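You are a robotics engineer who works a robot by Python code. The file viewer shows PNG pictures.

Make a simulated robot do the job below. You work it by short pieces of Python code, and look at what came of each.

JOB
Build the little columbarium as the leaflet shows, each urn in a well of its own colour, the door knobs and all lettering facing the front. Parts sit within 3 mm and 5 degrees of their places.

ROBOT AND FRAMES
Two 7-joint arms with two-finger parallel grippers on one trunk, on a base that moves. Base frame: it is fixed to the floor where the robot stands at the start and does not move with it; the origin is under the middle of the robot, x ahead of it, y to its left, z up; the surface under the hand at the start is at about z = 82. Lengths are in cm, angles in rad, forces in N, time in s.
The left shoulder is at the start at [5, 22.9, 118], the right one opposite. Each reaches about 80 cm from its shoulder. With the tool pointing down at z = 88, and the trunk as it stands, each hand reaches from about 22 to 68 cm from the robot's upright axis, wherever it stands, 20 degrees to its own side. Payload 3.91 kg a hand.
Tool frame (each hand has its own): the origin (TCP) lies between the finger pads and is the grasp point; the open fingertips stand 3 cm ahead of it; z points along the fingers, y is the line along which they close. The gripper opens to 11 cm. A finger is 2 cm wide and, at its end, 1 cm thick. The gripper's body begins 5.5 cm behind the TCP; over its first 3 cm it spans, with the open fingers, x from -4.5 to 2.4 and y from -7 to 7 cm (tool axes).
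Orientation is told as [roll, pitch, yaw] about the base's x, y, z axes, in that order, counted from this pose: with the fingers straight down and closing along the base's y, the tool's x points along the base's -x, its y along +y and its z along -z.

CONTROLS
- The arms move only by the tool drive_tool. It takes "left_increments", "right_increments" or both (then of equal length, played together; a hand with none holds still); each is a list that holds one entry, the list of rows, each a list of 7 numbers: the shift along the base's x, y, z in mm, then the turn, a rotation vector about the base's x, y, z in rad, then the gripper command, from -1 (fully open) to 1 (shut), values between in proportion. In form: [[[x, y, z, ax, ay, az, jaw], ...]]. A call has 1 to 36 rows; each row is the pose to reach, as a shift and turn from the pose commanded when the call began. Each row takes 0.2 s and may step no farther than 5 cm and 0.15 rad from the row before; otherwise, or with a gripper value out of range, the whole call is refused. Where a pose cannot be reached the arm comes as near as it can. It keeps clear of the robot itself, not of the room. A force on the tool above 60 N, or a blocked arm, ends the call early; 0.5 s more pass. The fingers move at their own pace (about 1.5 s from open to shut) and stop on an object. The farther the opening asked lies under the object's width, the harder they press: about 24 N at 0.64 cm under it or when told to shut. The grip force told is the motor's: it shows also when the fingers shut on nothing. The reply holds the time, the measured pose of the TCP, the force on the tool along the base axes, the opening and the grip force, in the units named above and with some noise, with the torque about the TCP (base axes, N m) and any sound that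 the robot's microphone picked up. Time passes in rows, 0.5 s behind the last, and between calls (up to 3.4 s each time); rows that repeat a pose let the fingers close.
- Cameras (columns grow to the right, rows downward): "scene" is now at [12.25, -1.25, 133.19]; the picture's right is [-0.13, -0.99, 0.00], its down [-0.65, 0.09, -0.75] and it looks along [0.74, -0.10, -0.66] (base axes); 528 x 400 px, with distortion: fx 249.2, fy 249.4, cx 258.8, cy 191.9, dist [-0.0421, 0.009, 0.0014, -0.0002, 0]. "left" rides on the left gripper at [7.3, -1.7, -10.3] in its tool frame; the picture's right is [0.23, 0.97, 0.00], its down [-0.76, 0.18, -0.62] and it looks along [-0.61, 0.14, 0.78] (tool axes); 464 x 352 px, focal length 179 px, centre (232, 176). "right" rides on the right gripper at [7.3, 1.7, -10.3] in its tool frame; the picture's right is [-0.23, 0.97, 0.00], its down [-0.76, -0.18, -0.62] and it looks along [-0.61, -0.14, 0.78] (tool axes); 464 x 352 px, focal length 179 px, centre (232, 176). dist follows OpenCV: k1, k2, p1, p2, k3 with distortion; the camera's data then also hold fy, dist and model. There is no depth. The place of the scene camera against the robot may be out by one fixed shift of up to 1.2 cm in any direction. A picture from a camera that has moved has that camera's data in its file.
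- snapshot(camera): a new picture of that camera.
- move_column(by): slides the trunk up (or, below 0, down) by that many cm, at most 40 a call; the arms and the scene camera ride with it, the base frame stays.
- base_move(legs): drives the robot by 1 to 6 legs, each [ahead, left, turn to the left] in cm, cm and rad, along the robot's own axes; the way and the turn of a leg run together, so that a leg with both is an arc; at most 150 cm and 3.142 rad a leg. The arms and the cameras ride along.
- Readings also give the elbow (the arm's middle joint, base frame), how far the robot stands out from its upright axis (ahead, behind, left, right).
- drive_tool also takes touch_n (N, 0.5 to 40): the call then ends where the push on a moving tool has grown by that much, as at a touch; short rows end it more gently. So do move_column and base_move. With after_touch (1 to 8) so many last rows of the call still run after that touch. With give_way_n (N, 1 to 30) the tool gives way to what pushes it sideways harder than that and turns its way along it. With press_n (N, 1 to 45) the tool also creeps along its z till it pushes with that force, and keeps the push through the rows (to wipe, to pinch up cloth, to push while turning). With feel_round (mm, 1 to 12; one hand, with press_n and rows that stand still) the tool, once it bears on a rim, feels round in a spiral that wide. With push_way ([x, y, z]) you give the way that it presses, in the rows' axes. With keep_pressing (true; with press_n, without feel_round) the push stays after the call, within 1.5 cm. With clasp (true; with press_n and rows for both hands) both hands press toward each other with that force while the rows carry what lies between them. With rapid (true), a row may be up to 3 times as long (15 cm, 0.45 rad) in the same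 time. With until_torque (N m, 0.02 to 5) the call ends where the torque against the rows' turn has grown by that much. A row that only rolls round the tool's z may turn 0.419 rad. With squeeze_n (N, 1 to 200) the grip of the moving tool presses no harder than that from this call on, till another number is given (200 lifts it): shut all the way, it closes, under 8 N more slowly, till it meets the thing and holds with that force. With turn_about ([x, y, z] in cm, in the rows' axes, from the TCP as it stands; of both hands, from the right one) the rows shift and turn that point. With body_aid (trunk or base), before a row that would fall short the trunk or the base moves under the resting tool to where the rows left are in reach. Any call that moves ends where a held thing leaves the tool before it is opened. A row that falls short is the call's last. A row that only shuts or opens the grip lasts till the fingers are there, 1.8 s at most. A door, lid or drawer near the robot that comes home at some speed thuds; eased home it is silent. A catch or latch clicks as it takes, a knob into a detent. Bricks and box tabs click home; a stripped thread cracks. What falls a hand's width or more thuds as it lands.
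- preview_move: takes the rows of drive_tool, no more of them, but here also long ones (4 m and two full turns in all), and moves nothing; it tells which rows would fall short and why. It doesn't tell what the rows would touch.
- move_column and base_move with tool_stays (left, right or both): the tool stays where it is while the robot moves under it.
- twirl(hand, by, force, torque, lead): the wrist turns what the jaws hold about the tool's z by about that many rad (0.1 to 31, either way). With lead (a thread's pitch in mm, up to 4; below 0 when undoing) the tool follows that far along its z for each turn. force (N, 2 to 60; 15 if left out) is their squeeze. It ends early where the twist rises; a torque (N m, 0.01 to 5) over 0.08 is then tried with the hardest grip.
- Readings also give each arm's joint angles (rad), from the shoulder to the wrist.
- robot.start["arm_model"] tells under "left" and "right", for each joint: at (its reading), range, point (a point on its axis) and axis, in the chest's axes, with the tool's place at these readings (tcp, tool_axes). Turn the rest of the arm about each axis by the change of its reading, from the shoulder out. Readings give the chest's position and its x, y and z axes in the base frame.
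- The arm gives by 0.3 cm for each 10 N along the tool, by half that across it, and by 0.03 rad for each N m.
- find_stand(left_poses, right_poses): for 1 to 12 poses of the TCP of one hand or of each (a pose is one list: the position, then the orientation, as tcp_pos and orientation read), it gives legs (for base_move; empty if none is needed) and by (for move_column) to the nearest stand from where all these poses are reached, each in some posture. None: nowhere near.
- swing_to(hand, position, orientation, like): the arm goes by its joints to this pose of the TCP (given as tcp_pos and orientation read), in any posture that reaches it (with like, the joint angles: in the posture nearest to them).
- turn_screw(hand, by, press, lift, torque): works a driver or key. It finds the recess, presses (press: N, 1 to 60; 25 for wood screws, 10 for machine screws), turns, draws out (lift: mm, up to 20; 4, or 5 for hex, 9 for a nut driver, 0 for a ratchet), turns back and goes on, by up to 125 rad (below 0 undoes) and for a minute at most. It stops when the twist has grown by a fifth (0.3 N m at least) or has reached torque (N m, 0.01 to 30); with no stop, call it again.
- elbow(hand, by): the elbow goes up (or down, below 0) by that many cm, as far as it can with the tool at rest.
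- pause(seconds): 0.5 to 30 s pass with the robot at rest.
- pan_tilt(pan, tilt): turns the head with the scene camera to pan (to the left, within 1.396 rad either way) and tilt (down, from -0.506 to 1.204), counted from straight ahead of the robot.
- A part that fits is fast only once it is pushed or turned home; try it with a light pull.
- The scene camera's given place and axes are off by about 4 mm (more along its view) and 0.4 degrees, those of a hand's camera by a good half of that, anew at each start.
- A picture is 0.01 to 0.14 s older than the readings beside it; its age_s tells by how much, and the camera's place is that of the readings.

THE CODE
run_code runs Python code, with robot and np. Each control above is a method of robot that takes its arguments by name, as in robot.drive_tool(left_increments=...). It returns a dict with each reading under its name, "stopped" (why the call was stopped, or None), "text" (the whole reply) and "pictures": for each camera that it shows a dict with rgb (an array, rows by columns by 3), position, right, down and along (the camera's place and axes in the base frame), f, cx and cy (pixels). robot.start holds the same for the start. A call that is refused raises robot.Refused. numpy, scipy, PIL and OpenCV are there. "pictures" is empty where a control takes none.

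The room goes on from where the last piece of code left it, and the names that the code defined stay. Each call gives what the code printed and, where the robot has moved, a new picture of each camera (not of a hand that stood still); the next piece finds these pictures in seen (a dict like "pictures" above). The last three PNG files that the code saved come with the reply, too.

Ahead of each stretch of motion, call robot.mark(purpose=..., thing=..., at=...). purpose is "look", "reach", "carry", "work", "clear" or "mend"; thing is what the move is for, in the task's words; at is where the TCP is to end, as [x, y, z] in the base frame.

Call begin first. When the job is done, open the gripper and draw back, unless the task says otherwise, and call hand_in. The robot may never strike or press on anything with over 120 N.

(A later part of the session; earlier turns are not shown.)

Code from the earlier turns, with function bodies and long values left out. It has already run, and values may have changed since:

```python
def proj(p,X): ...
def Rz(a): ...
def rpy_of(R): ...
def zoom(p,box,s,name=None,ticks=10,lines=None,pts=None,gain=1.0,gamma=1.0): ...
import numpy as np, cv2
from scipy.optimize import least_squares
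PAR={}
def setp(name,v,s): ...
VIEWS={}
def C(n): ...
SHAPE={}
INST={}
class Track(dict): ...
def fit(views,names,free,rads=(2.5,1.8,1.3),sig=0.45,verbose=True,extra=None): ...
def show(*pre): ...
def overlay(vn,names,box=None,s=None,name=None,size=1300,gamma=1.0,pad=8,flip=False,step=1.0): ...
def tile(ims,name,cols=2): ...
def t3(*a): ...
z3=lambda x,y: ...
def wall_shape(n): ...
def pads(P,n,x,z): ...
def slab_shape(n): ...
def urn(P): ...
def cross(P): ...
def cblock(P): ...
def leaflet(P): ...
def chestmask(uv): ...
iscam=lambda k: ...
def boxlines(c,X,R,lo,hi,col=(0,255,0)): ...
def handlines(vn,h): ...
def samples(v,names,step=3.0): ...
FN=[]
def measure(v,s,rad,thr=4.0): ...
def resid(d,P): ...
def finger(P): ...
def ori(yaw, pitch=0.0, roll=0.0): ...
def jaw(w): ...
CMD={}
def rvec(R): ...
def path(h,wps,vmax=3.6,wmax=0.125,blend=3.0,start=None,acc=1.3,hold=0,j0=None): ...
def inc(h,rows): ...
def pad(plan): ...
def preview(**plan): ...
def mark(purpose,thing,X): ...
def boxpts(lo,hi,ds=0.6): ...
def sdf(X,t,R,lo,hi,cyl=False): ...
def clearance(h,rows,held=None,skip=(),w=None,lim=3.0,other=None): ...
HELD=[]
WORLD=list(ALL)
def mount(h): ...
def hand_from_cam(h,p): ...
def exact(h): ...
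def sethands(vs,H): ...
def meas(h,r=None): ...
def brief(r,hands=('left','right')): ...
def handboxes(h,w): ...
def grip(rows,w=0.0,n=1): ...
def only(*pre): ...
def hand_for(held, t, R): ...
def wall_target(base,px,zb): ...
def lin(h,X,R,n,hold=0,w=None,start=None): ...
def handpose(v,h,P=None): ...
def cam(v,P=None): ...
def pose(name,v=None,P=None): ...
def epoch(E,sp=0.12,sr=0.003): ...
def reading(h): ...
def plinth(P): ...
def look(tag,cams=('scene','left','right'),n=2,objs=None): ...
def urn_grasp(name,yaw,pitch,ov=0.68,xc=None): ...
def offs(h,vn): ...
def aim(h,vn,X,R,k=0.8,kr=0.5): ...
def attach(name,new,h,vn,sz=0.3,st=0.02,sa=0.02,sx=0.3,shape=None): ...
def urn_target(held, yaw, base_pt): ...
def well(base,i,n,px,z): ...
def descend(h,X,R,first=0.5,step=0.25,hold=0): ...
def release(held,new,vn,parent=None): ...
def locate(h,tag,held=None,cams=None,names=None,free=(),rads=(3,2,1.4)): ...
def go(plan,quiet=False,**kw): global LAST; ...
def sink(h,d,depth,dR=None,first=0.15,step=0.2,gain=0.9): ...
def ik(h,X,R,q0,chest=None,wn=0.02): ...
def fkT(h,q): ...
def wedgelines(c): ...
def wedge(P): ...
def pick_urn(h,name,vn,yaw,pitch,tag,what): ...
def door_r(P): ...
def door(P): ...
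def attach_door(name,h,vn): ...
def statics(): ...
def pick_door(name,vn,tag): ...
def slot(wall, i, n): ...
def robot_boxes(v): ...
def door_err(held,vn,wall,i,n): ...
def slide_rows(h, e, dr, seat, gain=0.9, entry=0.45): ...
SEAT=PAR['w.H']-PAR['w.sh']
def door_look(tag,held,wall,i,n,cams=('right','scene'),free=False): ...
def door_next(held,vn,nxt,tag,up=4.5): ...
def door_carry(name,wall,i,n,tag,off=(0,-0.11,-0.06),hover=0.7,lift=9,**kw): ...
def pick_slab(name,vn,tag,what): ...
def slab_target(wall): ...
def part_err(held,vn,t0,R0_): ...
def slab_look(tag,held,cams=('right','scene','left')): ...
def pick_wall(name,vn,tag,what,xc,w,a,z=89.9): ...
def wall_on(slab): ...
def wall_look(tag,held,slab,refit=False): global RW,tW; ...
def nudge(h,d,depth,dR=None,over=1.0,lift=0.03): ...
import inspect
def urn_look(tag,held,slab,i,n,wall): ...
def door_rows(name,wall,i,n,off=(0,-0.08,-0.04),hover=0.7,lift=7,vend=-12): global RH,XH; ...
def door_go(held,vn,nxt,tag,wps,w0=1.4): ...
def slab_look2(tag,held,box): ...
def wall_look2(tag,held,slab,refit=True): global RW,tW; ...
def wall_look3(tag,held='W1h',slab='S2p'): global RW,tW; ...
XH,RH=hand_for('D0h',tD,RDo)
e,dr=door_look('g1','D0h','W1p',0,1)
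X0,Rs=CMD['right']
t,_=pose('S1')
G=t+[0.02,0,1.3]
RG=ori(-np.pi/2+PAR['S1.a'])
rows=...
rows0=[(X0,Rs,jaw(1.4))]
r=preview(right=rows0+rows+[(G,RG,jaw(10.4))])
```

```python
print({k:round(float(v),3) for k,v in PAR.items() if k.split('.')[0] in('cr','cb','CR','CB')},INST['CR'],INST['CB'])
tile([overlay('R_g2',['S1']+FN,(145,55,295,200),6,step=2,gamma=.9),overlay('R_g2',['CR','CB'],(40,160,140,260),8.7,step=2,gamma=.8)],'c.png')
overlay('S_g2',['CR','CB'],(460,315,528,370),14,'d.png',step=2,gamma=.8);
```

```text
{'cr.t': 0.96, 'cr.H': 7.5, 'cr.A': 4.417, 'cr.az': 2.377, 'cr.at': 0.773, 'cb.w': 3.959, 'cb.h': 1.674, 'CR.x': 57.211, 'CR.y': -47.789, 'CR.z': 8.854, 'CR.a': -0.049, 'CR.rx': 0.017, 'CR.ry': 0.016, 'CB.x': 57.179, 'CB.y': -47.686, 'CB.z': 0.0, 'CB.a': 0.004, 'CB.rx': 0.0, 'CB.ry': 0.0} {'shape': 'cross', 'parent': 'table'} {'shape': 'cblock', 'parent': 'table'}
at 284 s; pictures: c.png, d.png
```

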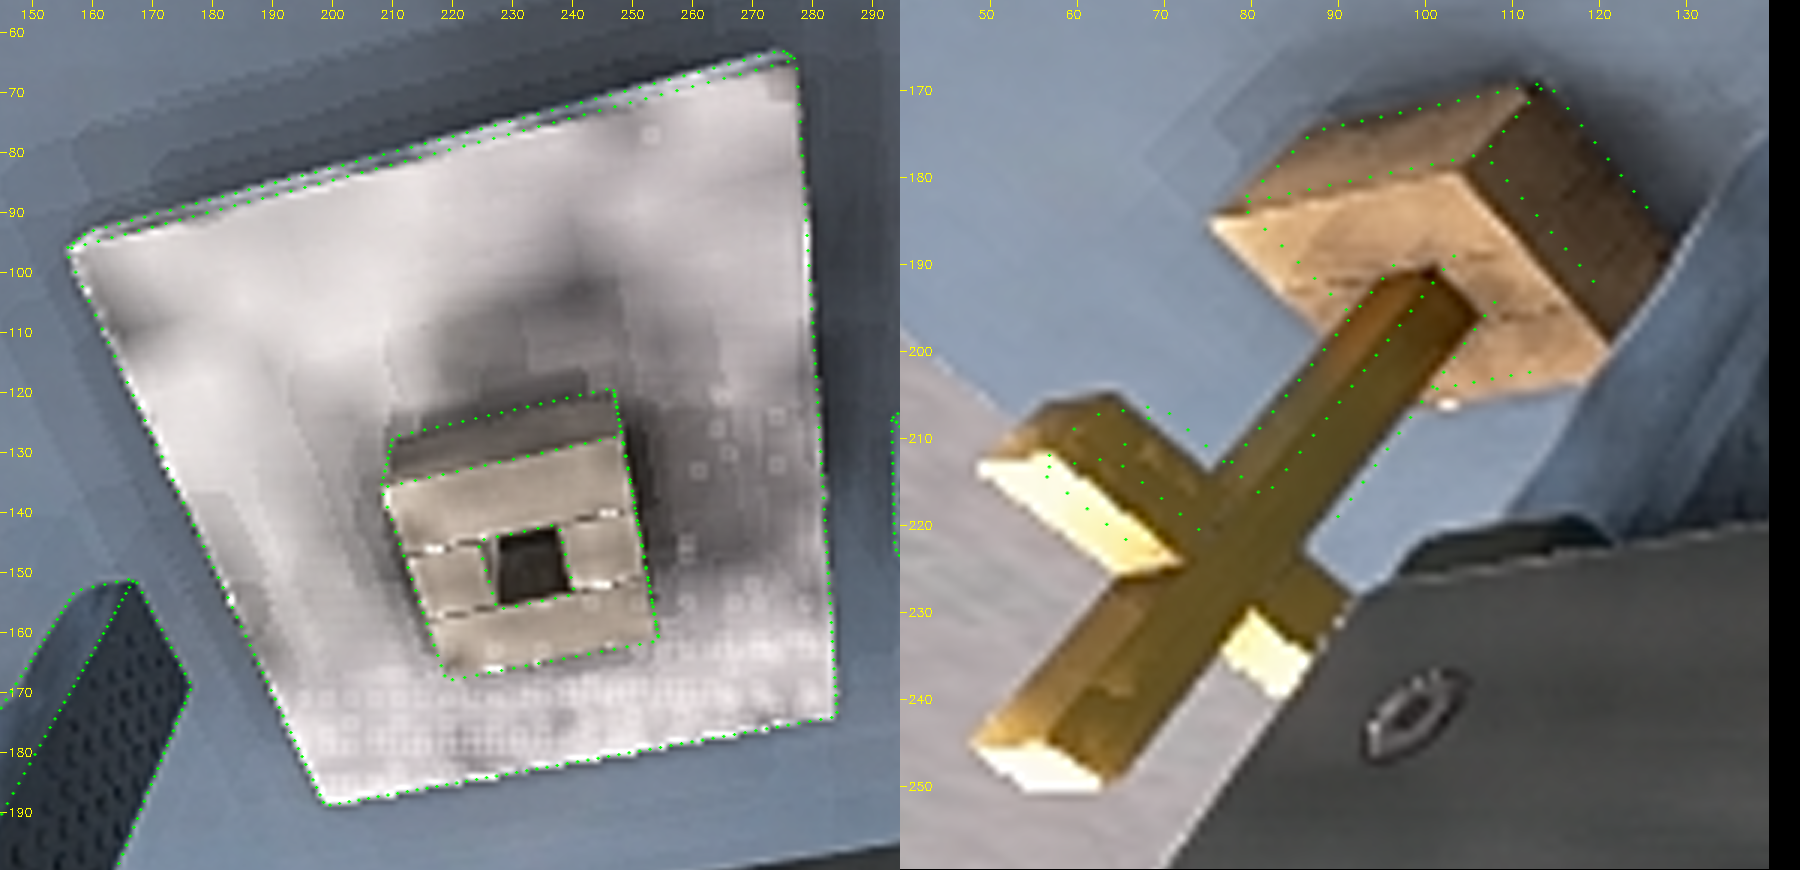

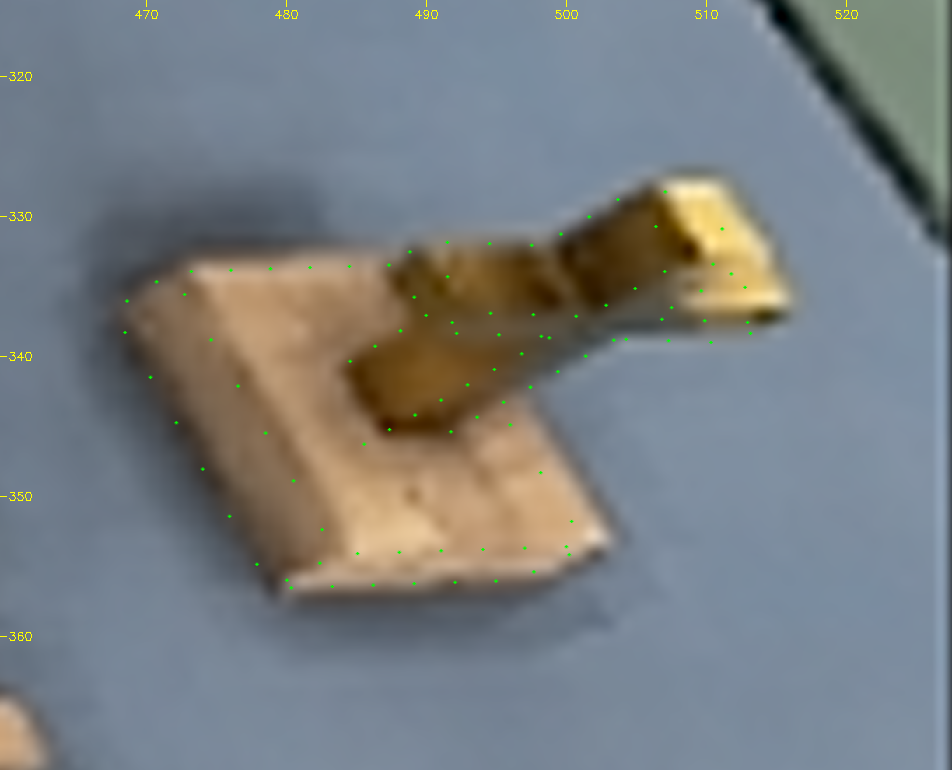

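```python
def cross2(P):
    t=P['cr.t']/2;w=P['cr.w']/2
    return [('box',(-t,-w,-P['cr.H']),(t,w,0)),('box',(-t,-P['cr.A']/2,-P['cr.az']-P['cr.at']/2),(t,P['cr.A']/2,-P['cr.az']+P['cr.at']/2))]
SHAPE['cross']=cross2
def mod(x):
    cx,cy,top,t,w,A,z1,z2,bw,bh=x;top=82.01+top
    R_={'top':[(cx-t/2,cy+w/2,top),(cx+t/2,cy+w/2,top),(cx+t/2,cy-w/2,top),(cx-t/2,cy-w/2,top),
      (cx-t/2,cy+A/2,top-z1),(cx+t/2,cy+A/2,top-z1),(cx+t/2,cy+w/2,top-z1),(cx-t/2,cy+w/2,top-z1),(cx-t/2,cy+A/2,top-z2),(cx+t/2,cy+A/2,top-z2),
      (cx-bw/2,cy+bw/2,82.01+bh),(cx+bw/2,cy+bw/2,82.01+bh),(cx-bw/2,cy-bw/2,82.01+bh),(cx+bw/2,cy+bw/2,82.01)]}['top']
    S_=[(cx+t/2,cy+w/2,top),(cx+t/2,cy-w/2,top),(cx-t/2,cy+w/2,top),(cx-t/2,cy-w/2,top),(cx+bw/2,cy+bw/2,82.01+bh),(cx-bw/2,cy+bw/2,82.01+bh),(cx-bw/2,cy-bw/2,82.01+bh)]
    return proj(C('R_g2'),np.array(R_)),proj(C('S_g2'),np.array(S_))
oR=np.array([(47.6,245.2),(55.1,244.8),(63.1,249.8),(55.1,250.6),(48.2,213.0),(55.6,211.6),(72.3,224.1),(64.8,225.6),(56.8,205.8),(63.7,204.7),(75.0,185.1),(103.4,179.1),(101.6,206.5),(112.3,169)])
oS=np.array([(506.7,327.5),(511.1,327.3),(509.5,332.8),(514.2,332.4),(473.1,333.5),(484.5,354.2),(503.3,353.1)])
def rs(x):
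    a,b=mod(x);return np.r_[(np.array(a)[:,:2]-oR).ravel(),(np.array(b)[:,:2]-oS).ravel()]
s=least_squares(rs,[57.2,-47.8,9.3,1,1,4.4,1.9,2.9,4,2.2],loss='soft_l1');print(np.round(s.x,2),np.round(s.fun,1))
cx,cy_,top,t_,w_,A_,z1,z2,bw,bh=s.x
for k,v,sg in [('cr.t',t_,.1),('cr.w',w_,.1),('cr.A',A_,.15),('cr.az',(z1+z2)/2,.15),('cr.at',z2-z1,.1),('cr.H',top-0.5,.5),('cb.w',bw,.1),('cb.h',bh,.1),('CR.x',cx,.15),('CR.y',cy_,.15),('CR.z',top,.15),('CR.a',0,.03),('CR.rx',0,.02),('CR.ry',0,.02),('CB.x',cx,.15),('CB.y',cy_,.15),('CB.a',0,.02)]: setp(k,v,sg)
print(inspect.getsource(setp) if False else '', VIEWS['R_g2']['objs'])
```

```text
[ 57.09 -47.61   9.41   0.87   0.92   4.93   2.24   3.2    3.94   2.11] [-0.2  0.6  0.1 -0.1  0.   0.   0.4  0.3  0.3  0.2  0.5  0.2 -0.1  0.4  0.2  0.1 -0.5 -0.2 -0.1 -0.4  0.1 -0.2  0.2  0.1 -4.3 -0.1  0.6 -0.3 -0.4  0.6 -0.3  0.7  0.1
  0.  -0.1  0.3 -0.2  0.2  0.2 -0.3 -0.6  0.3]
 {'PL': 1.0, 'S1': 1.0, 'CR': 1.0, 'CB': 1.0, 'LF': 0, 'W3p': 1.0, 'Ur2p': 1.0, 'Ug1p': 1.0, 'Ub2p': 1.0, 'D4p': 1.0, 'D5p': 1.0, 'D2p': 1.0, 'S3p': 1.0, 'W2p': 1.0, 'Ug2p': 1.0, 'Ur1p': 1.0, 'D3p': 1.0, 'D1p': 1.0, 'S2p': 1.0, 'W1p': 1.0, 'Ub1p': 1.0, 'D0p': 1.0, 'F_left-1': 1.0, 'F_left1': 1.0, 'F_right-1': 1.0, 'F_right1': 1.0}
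at 284 s; pictures: none, as the robot has not moved
```

```python
fit(['R_g2','S_g2'],['CR','CB'],only('CR','CB','cr','cb'),rads=(2,1.5,1.2));show('CR','CB');print({k:round(float(v),3) for k,v in PAR.items() if k.split('.')[0] in('cr','cb')})
ok=pick_slab('S1','R_g2','g3','roof slab');print(ok)
tS,RS=slab_target('W1p');XH,RH=hand_for('S1h',tS,RS);print(tS,XH,rpy_of(RH))
X0,Rs=CMD['right'];XC=XH+[-0.03,-0.10,0]
rows=path('right',[(X0+[0,0,4],None),([67,-27,XH[2]-1.0],None),(XC+[0,-11,4.0],RH),(XC+[0,-0.5,3.2],RH),(XC+[0,0,1.0],RH)],vmax=3.3,acc=1.0,blend=2.0)
clearance('right',rows,'S1h',w=9.38);r=preview(right=rows);print(len(rows))
```

```text
n 150 median |r| 0.08 px
CR x=57.142(0.026) y=-47.612(0.041) z=9.443(0.072) a=0.0058(0.0144) rx=-0.0017(0.0077) ry=0.0036(0.0066)
CB x=57.121(0.023) y=-47.602(0.020) a=0.0018(0.0071)
{'cr.t': 0.969, 'cr.H': 8.906, 'cr.A': 4.962, 'cr.az': 2.736, 'cr.at': 0.952, 'cb.w': 3.969, 'cb.h': 2.176, 'cr.w': 1.004}
preview: every row is in reach
right rows 5 reads [ 74.723 -43.315  86.95 ] rpy [ 0.002  0.    -1.576] minus last row [-0.11, 0.039, 0.061] [0.0005, -0.0031, -0.0024]
  t=286.0 stopped=None chest z=127.2
  right F=[-0.1  0.3 -0.4] M=[-0.02 -0.04 -0.05] w=9.39 gf=24.1 q=[1.33, 1.0, -1.93, 1.21, -1.5, 1.0, -1.35] elbow=[ 50. -47. 122.]
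  right joints allow a turn about the tool's z of: [4.363, -1.571]
(array([-0.009, -0.044, -0.049]), array([-0.   ,  0.002,  0.002]))
S1h x=0.0270(0.0000) y=0.0075(0.0000) z=-1.292(0.000) a=1.574(0.000) rx=0.0001(0.0000) ry=0.0010(0.0000)
n 313 median |r| 0.22 px
S1h x=0.0838(0.0042) y=-0.0077(0.0042) z=-1.392(0.012) a=1.573(0.001) rx=0.0068(0.0032) ry=0.0058(0.0025)
True
[ 63.256   2.275 113.434] [ 63.259   2.368 114.825] [ 0.005 -0.007 -1.594]
clearance right 24 rows: [(('tip', 'W1p'), (0.67, 23)), (('tip', 'D0p'), (0.98, 23)), (('held', 'W1p'), (1.0, 23)), (('held', 'D0p'), (1.1, 23)), (('tip', 'table'), (2.31, 0)), (('held', 'table'), (2.99, 0))]
preview: every row is in reach
24
at 286 s; pictures: scene, right, a.png
```

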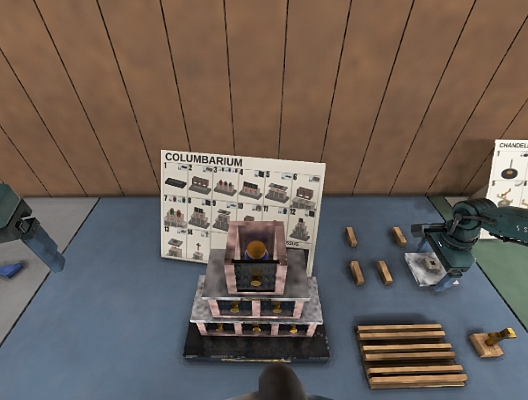

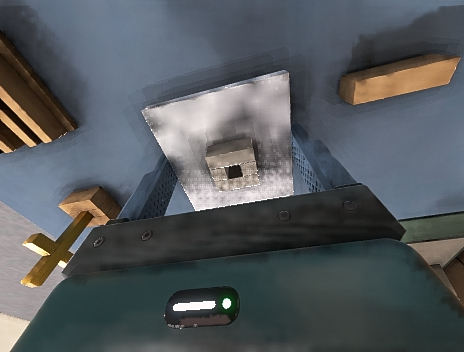

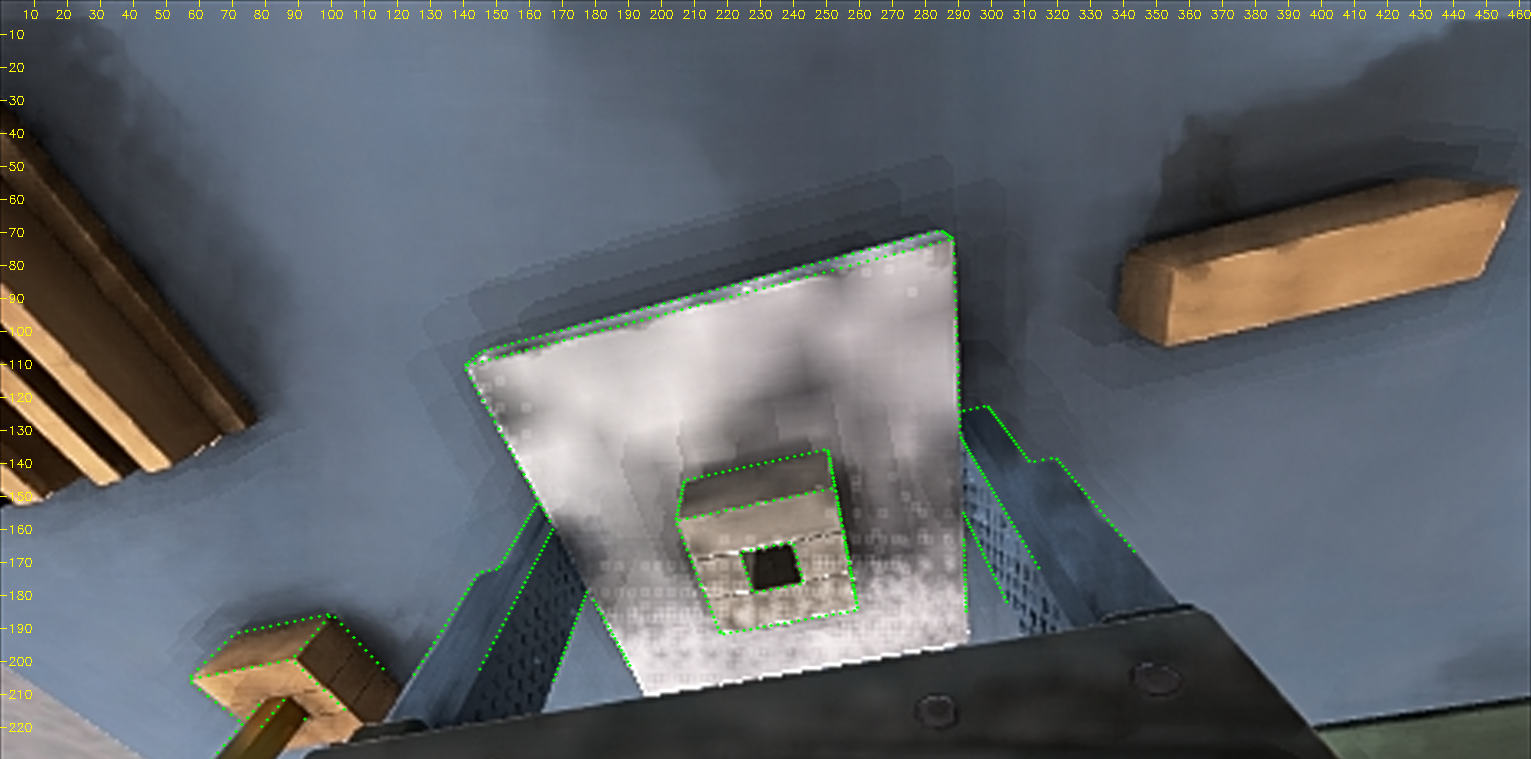

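```python
setp('S1h.rx',0.0,0.002);setp('S1h.ry',0.001,0.002)
fit(['R_g3'],['S1h'],only('S1h'),rads=(2,1.4));show('S1h')
XH,RH=hand_for('S1h',tS,RS);XC=XH+[-0.02,-0.10,0];print(XH,rpy_of(RH))
rows=path('right',[(X0+[0,0,4],None),([67,-27,XH[2]-1.0],None),(XC+[0,-11,4.0],RH),(XC+[0,-0.5,3.2],RH),(XC+[0,0,1.0],RH)],vmax=3.3,acc=1.0,blend=2.0)
mark('carry','roof slab',XH);go({'right':rows})
e,dr=slab_look2('g4','S1h',(180,190,335,340))
```

```text
n 254 median |r| 0.25 px
S1h x=0.0835(0.0043) y=-0.0090(0.0042) z=-1.381(0.011) a=1.574(0.001) rx=0.0016(0.0017) ry=0.0025(0.0016)
[ 63.264   2.361 114.814] [ 0.002 -0.002 -1.594]
right rows 24 reads [ 63.298   2.164 115.939] rpy [-0.    -0.006 -1.594] minus last row [0.054, -0.097, 0.125] [-0.0041, 0.0022, 0.0007]
  t=291.3 stopped=None chest z=127.0
  right F=[-1.1 -0.3 -3.3] M=[0.04 0.01 0.  ] w=9.39 gf=23.6 q=[1.94, 0.25, -1.69, 1.84, -1.23, 1.46, 0.0] elbow=[ 60. -27. 138.]
  right joints allow a turn about the tool's z of: [3.84, -2.967]
n 1508 median |r| 0.19 px
S1h x=0.0599(0.0044) y=-0.0020(0.0041) z=-1.378(0.010) a=1.574(0.001) rx=0.0010(0.0017) ry=0.0014(0.0016)
(array([ 0.095, -0.027, -0.218]), array([ 0.003,  0.002, -0.   ]))
slab - place [-0.105 -0.054  1.221] [-0.003 -0.003  0.   ]
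at 291 s; pictures: scene, right, a.png
```

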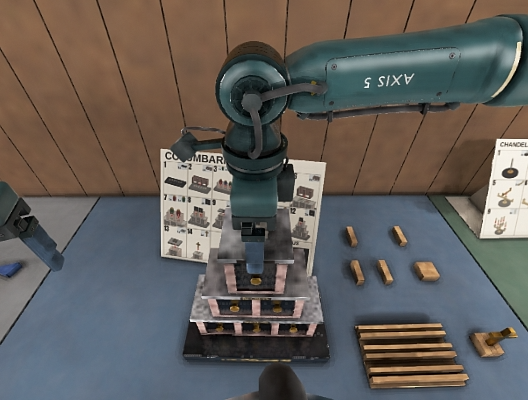

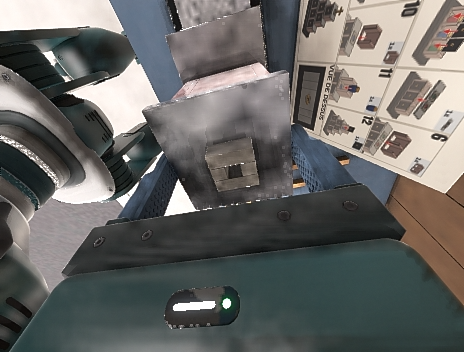

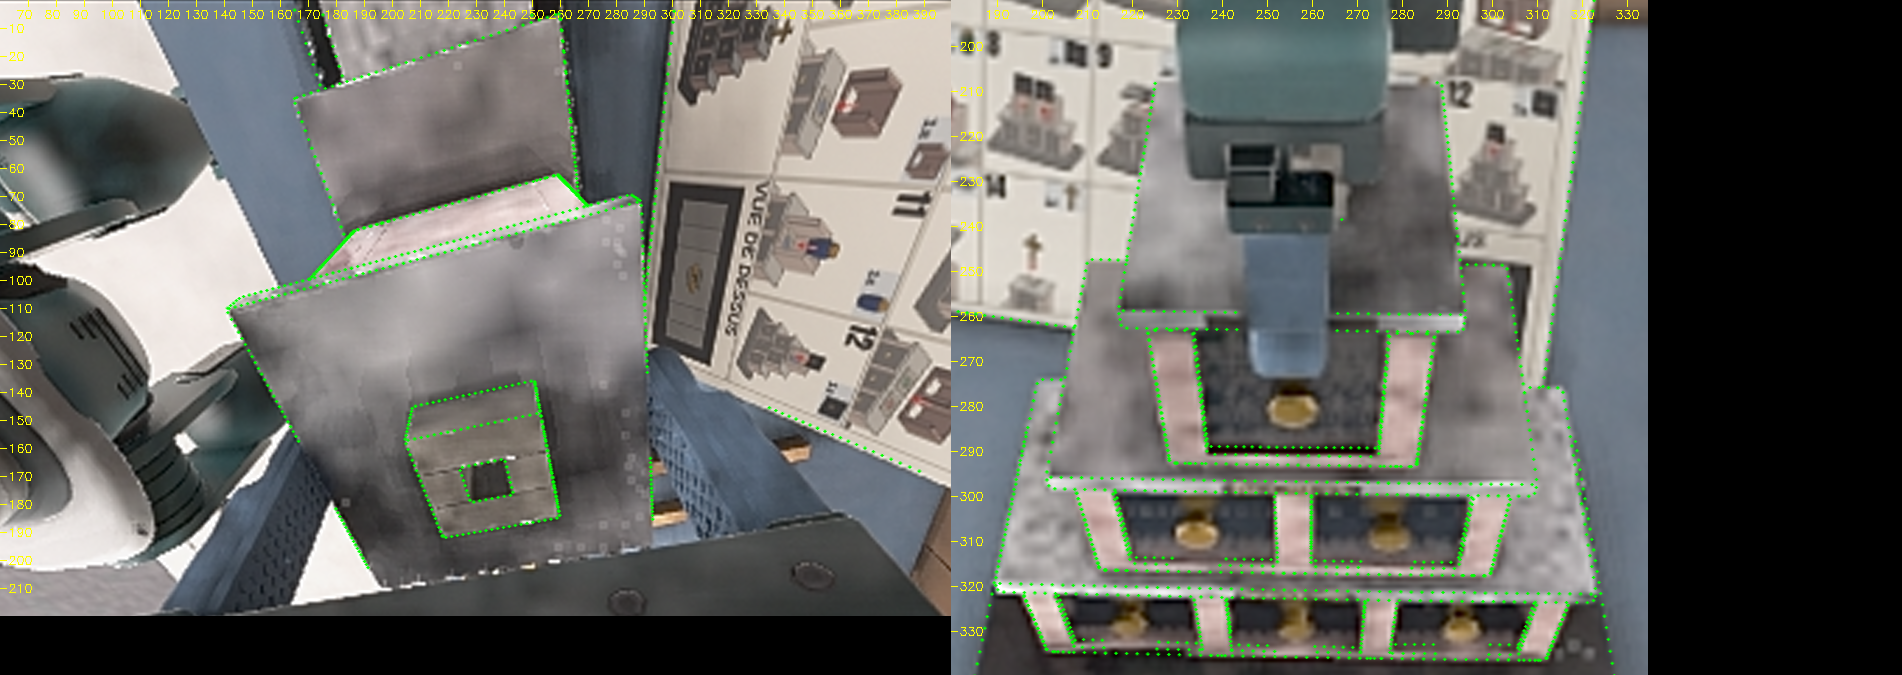

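```python
rows=sink('right',[0.04,0.015],e[2]+0.25,first=0.25,step=0.17,gain=1.0)
mark('carry','roof slab',XH);go({'right':rows},touch_n=6)
e,dr=slab_look2('g5','S1h',(180,190,335,340))
```

```text
right rows 10 reads [ 63.359   2.285 114.706] rpy [ 0.002 -0.001 -1.595] minus last row [0.075, 0.01, 0.363] [0.0006, 0.0004, -0.0004]
  t=293.8 stopped=stopped in row 10 (right hand): the force on the tool changed by as much as was asked; the commanded pose now lies on the row's line, as far along as the tool got chest z=127.0
  right F=[-0.9 -0.3 -3. ] M=[ 0.01 -0.03  0.02] w=9.39 gf=23.7 q=[1.92, 0.25, -1.7, 1.85, -1.26, 1.44, 0.01] elbow=[ 61. -28. 137.]
  right joints allow a turn about the tool's z of: [3.84, -2.967] | stopped in row 10 (right hand): the force on the tool changed by as much as was asked; the commanded pose now lies on the row's line, as far along as the tool got
n 1474 median |r| 0.21 px
S1h x=0.0623(0.0045) y=-0.0016(0.0042) z=-1.383(0.011) a=1.574(0.001) rx=0.0004(0.0017) ry=0.0010(0.0016)
(array([ 0.004, -0.076, -0.138]), array([-0.002,  0.001, -0.001]))
slab - place [0.026 0.014 0.028] [ 0.    -0.002  0.001]
at 294 s; pictures: scene, right, a.png
```

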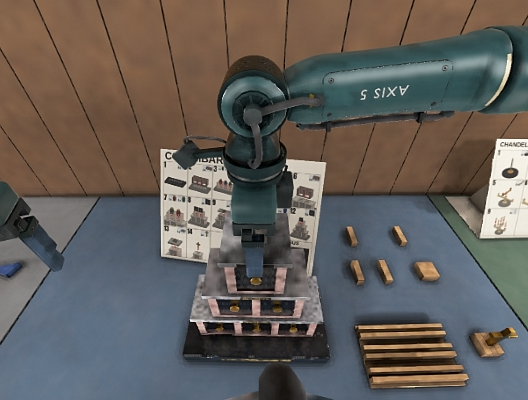

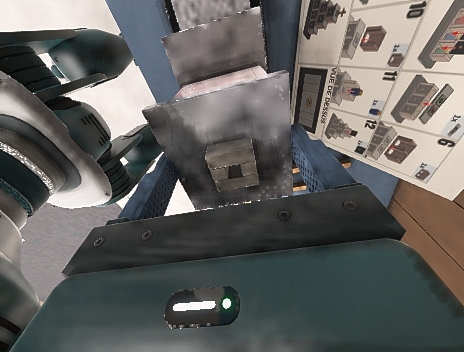

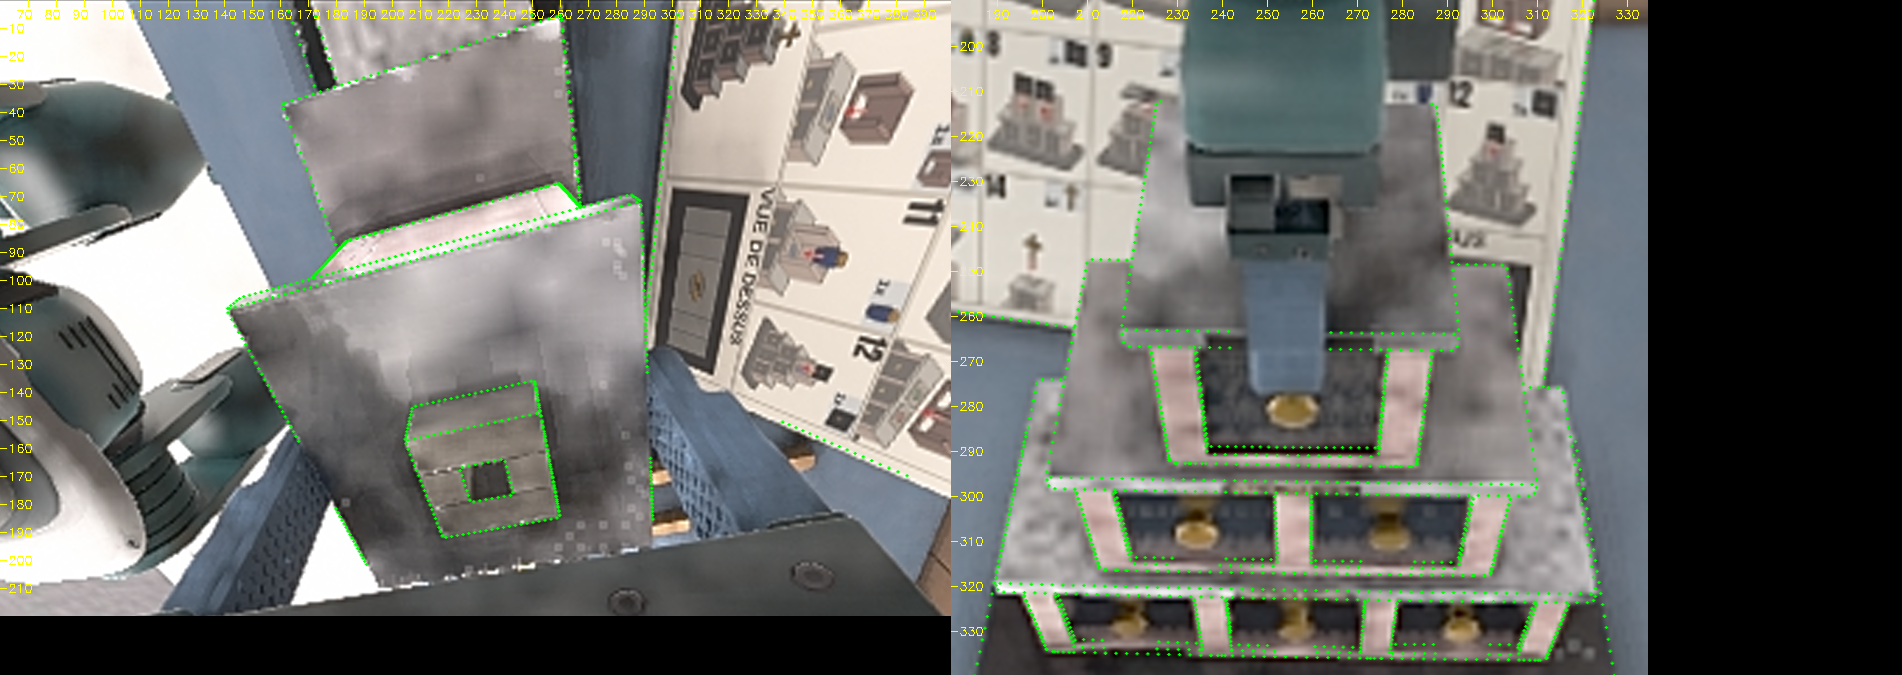

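```python
X0,Rs=CMD['right']
release('S1h','S1p','R_g5')
tC,_=pose('CR');G=tC+[0,0,-0.2];RG=ori(-np.pi/2+0.002);print(G)
rows0=[(X0+[0,0,-0.04],Rs,jaw(10.5))]
rows=path('right',[(X0+[0,0,4.0],None,10.5),([61.5,-12,118],None,8.5),(G+[0,1.5,10],RG,2.8),(G+[0,0,4.2],RG,2.8)],j0=jaw(10.5),blend=2.0)
clearance('right',rows);r=preview(right=rows0+rows+[(G,RG,jaw(2.8))]);print(len(rows))
if 'every row' in r['text']:
    mark('clear','roof slab',X0+[0,0,4]);go({'right':rows0},quiet=True)
    V=look('g6',('right','scene'))
    fit(V,statics()+FN,only('hrg6','S_g6','S1p'),rads=(2.5,2,1.4));show('S1p')
    mark('reach','cross',G);go({'right':rows})
    V=look('g7',('right','scene'))
    fit(V,statics()+FN+['CR','CB'],only('hrg7','S_g7'),rads=(3,2,1.4));print(offs('right',V[0]))
    tile([overlay(V[0],WORLD+FN,(170,50,300,180),6,step=2,gamma=.9),overlay(V[1],WORLD,(170,200,345,370),4.6,step=2,gamma=.7)],'b.png')
```

```text
[ 57.142 -47.612  91.256]
clearance right 21 rows: [(('tip', 'S1p'), (0.55, 0)), (('tip', 'W1p'), (1.2, 0)), (('tip', 'CR'), (1.34, 20)), (('tip', 'D0p'), (1.43, 0)), (('finger', 'S1p'), (1.58, 0)), (('finger', 'W1p'), (2.71, 0)), (('finger', 'D0p'), (2.89, 0))]
preview: every row is in reach
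21
n 1516 median |r| 0.21 px
S1p x=63.272(0.013) y=2.294(0.012) z=113.475(0.025) a=-0.0198(0.0016) rx=0.0020(0.0033) ry=-0.0012(0.0024)
right rows 21 reads [ 57.247 -47.539  95.579] rpy [ 0.001 -0.005 -1.566] minus last row [0.106, 0.073, 0.123] [-0.0052, -0.0015, 0.0024]
  t=298.9 stopped=None chest z=126.7
  right F=[ 0.  -1.2  0.2] M=[-0.05  0.02  0.01] w=2.80 gf=0.0 q=[1.62, 1.7, -2.02, 1.93, -1.73, 1.2, -1.32] elbow=[ 30. -53. 126.]
  right joints allow a turn about the tool's z of: [4.189, -1.571]
n 1413 median |r| 0.19 px
(array([-0.12 , -0.045, -0.172]), array([ 0.003, -0.001, -0.003]))
at 299 s; pictures: scene, right, b.png
```

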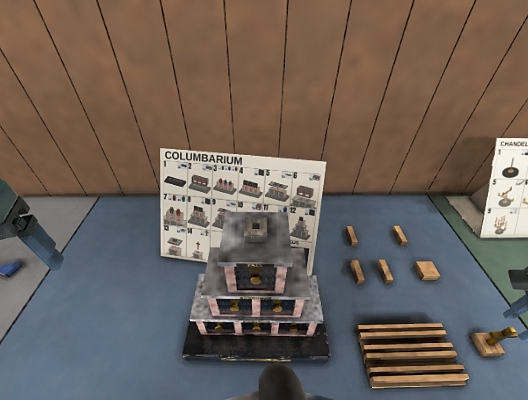

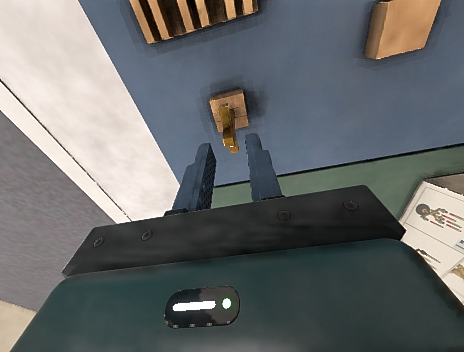

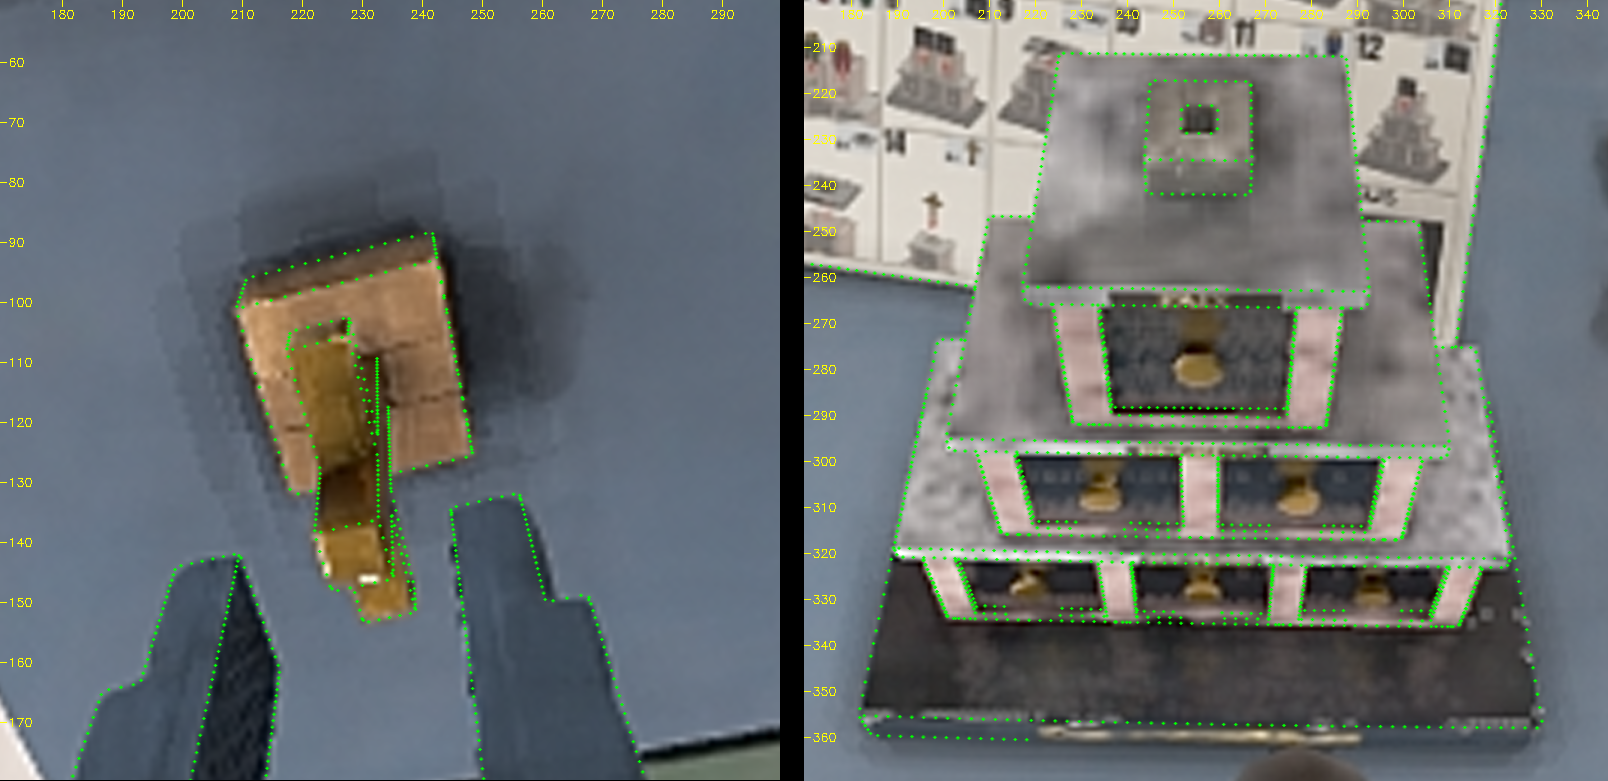

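```python
fit(['R_g2','R_g3','R_g7','S_g7'],['CR','CB']+FN,only('CR','CB','cr','cb'),rads=(2,1.5,1.2));show('CR','CB');print({k:round(float(v),3) for k,v in PAR.items() if k.split('.')[0] in('cr','cb')})
tC,_=pose('CR');G=tC+[0,0,-0.2];Gc,Rc=aim('right','R_g7',G,ori(-np.pi/2+PAR['CR.a']*0.5),k=0.6)
rows=path('right',[(Gc,Rc,2.2)],vmax=1.6,acc=0.9)
clearance('right',rows);r=preview(right=rows)
if 'every row' in r['text']:
    mark('reach','cross',G);go({'right':grip(rows,0,1)})
    V=look('g8',('right','scene'))
    fit(V,statics()+FN+['CB'],only('hrg8','S_g8'),rads=(2.5,2,1.4),verbose=False);print(offs('right',V[0]))
    attach('CR','CRh','right',V[0],sz=0.1,sx=0.12,st=0.015,sa=0.01);VIEWS[V[1]]['objs'].pop('CR',None);show('CRh')
    fit(V[:1],['CRh'],only('CRh'),rads=(2.5,2,1.4));show('CRh')
    overlay(V[0],WORLD+HELD+FN,(180,70,290,180),8,'a.png',step=2,gamma=.8)
```

```text
n 905 median |r| 0.19 px
CR x=57.120(0.016) y=-47.650(0.020) z=9.414(0.048) a=0.0077(0.0071) rx=0.0033(0.0045) ry=-0.0032(0.0047)
CB x=57.121(0.011) y=-47.626(0.013) a=-0.0002(0.0048)
{'cr.t': 0.978, 'cr.H': 8.904, 'cr.A': 4.953, 'cr.az': 2.776, 'cr.at': 0.939, 'cb.w': 3.969, 'cb.h': 2.136, 'cr.w': 0.962}
clearance right 5 rows: [(('tip', 'CR'), (0.53, 4)), (('finger', 'CR'), (0.54, 4))]
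preview: every row is in reach
right rows 6 reads [ 57.138 -47.669  91.114] rpy [ 0.001 -0.004 -1.566] minus last row [0.091, 0.009, -0.011] [-0.0052, -0.0001, 0.0023]
  t=300.8 stopped=None chest z=126.7
  right F=[-0.6 -0.6 -0.4] M=[0.   0.03 0.01] w=0.99 gf=24.0 q=[1.53, 1.62, -2.09, 1.86, -1.75, 1.04, -1.3] elbow=[ 32. -53. 126.]
  right joints allow a turn about the tool's z of: [4.189, -1.571]
(array([-0.074,  0.056, -0.001]), array([ 0.004, -0.001, -0.002]))
CRh x=-0.0832(0.0000) y=-0.0019(0.0000) z=0.302(0.000) a=1.574(0.000) rx=0.0051(0.0000) ry=-0.0042(0.0000)
n 54 median |r| 0.20 px
CRh x=-0.107(0.043) y=-0.0204(0.0333) z=0.298(0.070) a=1.575(0.009) rx=-0.0042(0.0109) ry=-0.0185(0.0089)
at 301 s; pictures: scene, right, a.png
```

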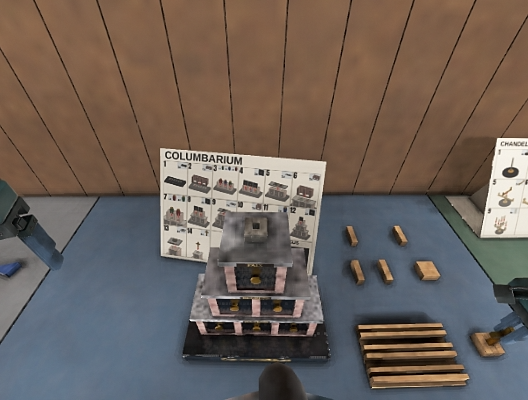

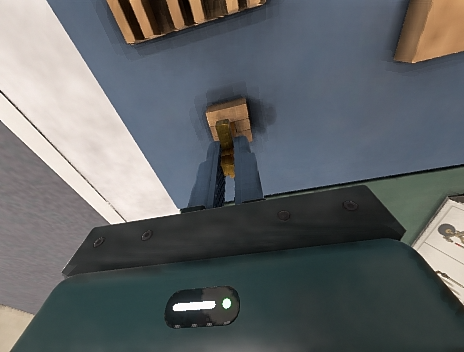

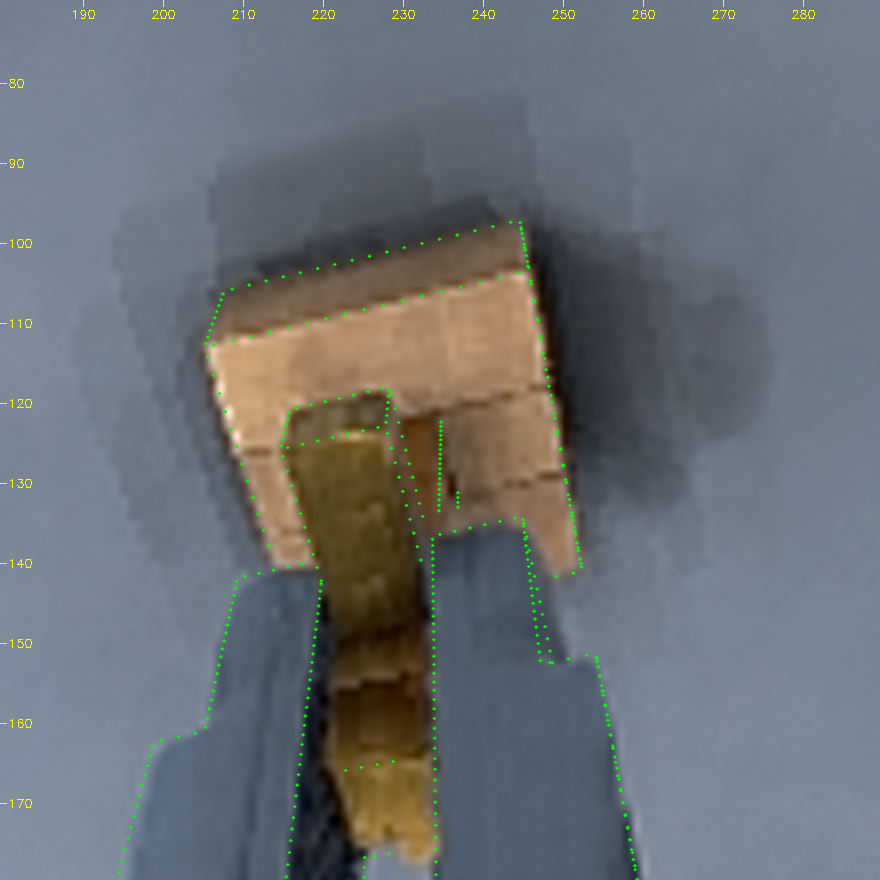

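```python
setp('CRh.ry',-0.002,0.003);setp('CRh.y',0.0,0.015);setp('CRh.x',-0.08,0.05);setp('CRh.rx',0.002,0.008);setp('CRh.a',1.572,0.003);setp('CRh.z',0.3,0.07)
setp('cr.t',0.99,0.01);setp('cr.w',0.99,0.01);setp('cr.H',9.2,0.5)
def socket():
    t,R=pose('S1p');return t+R@np.array([PAR['sl.bx'],0,PAR['sl.bh']]),Rz(PAR['S1p.a'])
tK,RK=socket();XH,RH=hand_for('CRh',tK+[0,0,9.4],RK);print(tK,XH,rpy_of(RH))
X0,Rs=CMD['right'];XC=XH+[0.0,-0.08,0]
rows=path('right',[(X0+[0,0,5],None),([61,-24,XH[2]-6],None),(XC+[0,-8,2.8],RH),(XC+[0,-0.5,2.6],RH),(XC+[0,0,0.6],RH)],vmax=3.4,acc=1.0,blend=1.8)
clearance('right',rows,'CRh',w=0.99,skip=('CB',));r=preview(right=rows);print(len(rows));print(np.round([q[0] for q in rows[:5]],2))
```

```text
[ 63.572   2.284 115.132] [ 63.57    2.204 124.233] [-0.002 -0.002 -1.592]
clearance right 24 rows: [(('held', 'table'), (0.68, 0)), (('held', 'S1p'), (0.8, 23))]
preview: every row is in reach
24
[[ 57.05 -47.68  91.59]
 [ 57.05 -47.68  93.  ]
 [ 57.05 -47.64  95.33]
 [ 57.34 -45.94  97.75]
 [ 57.74 -43.55  99.98]]
at 301 s; pictures: scene
```

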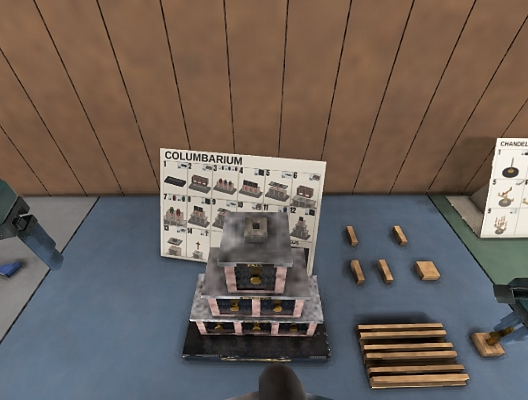

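```python
mark('carry','cross',XH-[0,0,1.8]);go({'right':rows})
V=look('g9',('right','scene'),n=4)
fit(V,statics()+FN+['CB'],only('hrg9','S_g9'),rads=(2.5,2,1.4));print(offs('right',V[0]))
tile([overlay(V[0],WORLD+HELD,(200,85,270,165),11,step=2,gamma=.7),overlay(V[1],WORLD+HELD,(215,160,295,250),9.8,step=2,gamma=.7)],'a.png')
tile([zoom(C(V[0]),(200,85,270,165),11,gamma=.7),zoom(C(V[1]),(215,160,295,250),9.8,gamma=.7)],'b.png')
```

```text
right rows 24 reads [ 63.444   2.156 124.691] rpy [-0.004 -0.008 -1.593] minus last row [-0.126, 0.032, -0.142] [-0.0057, 0.0017, -0.0015]
  t=305.9 stopped=None chest z=127.0
  right F=[-0.2  0.1 -1.9] M=[ 0.01  0.   -0.01] w=0.99 gf=23.8 q=[2.07, 0.24, -1.57, 1.71, -1.07, 1.62, -0.07] elbow=[ 59. -27. 142.]
  right joints allow a turn about the tool's z of: [3.84, -2.967]
n 1456 median |r| 0.21 px
(array([ 0.182, -0.105, -0.074]), array([ 0.002, -0.001,  0.002]))
at 306 s; pictures: scene, right, a.png, b.png
```

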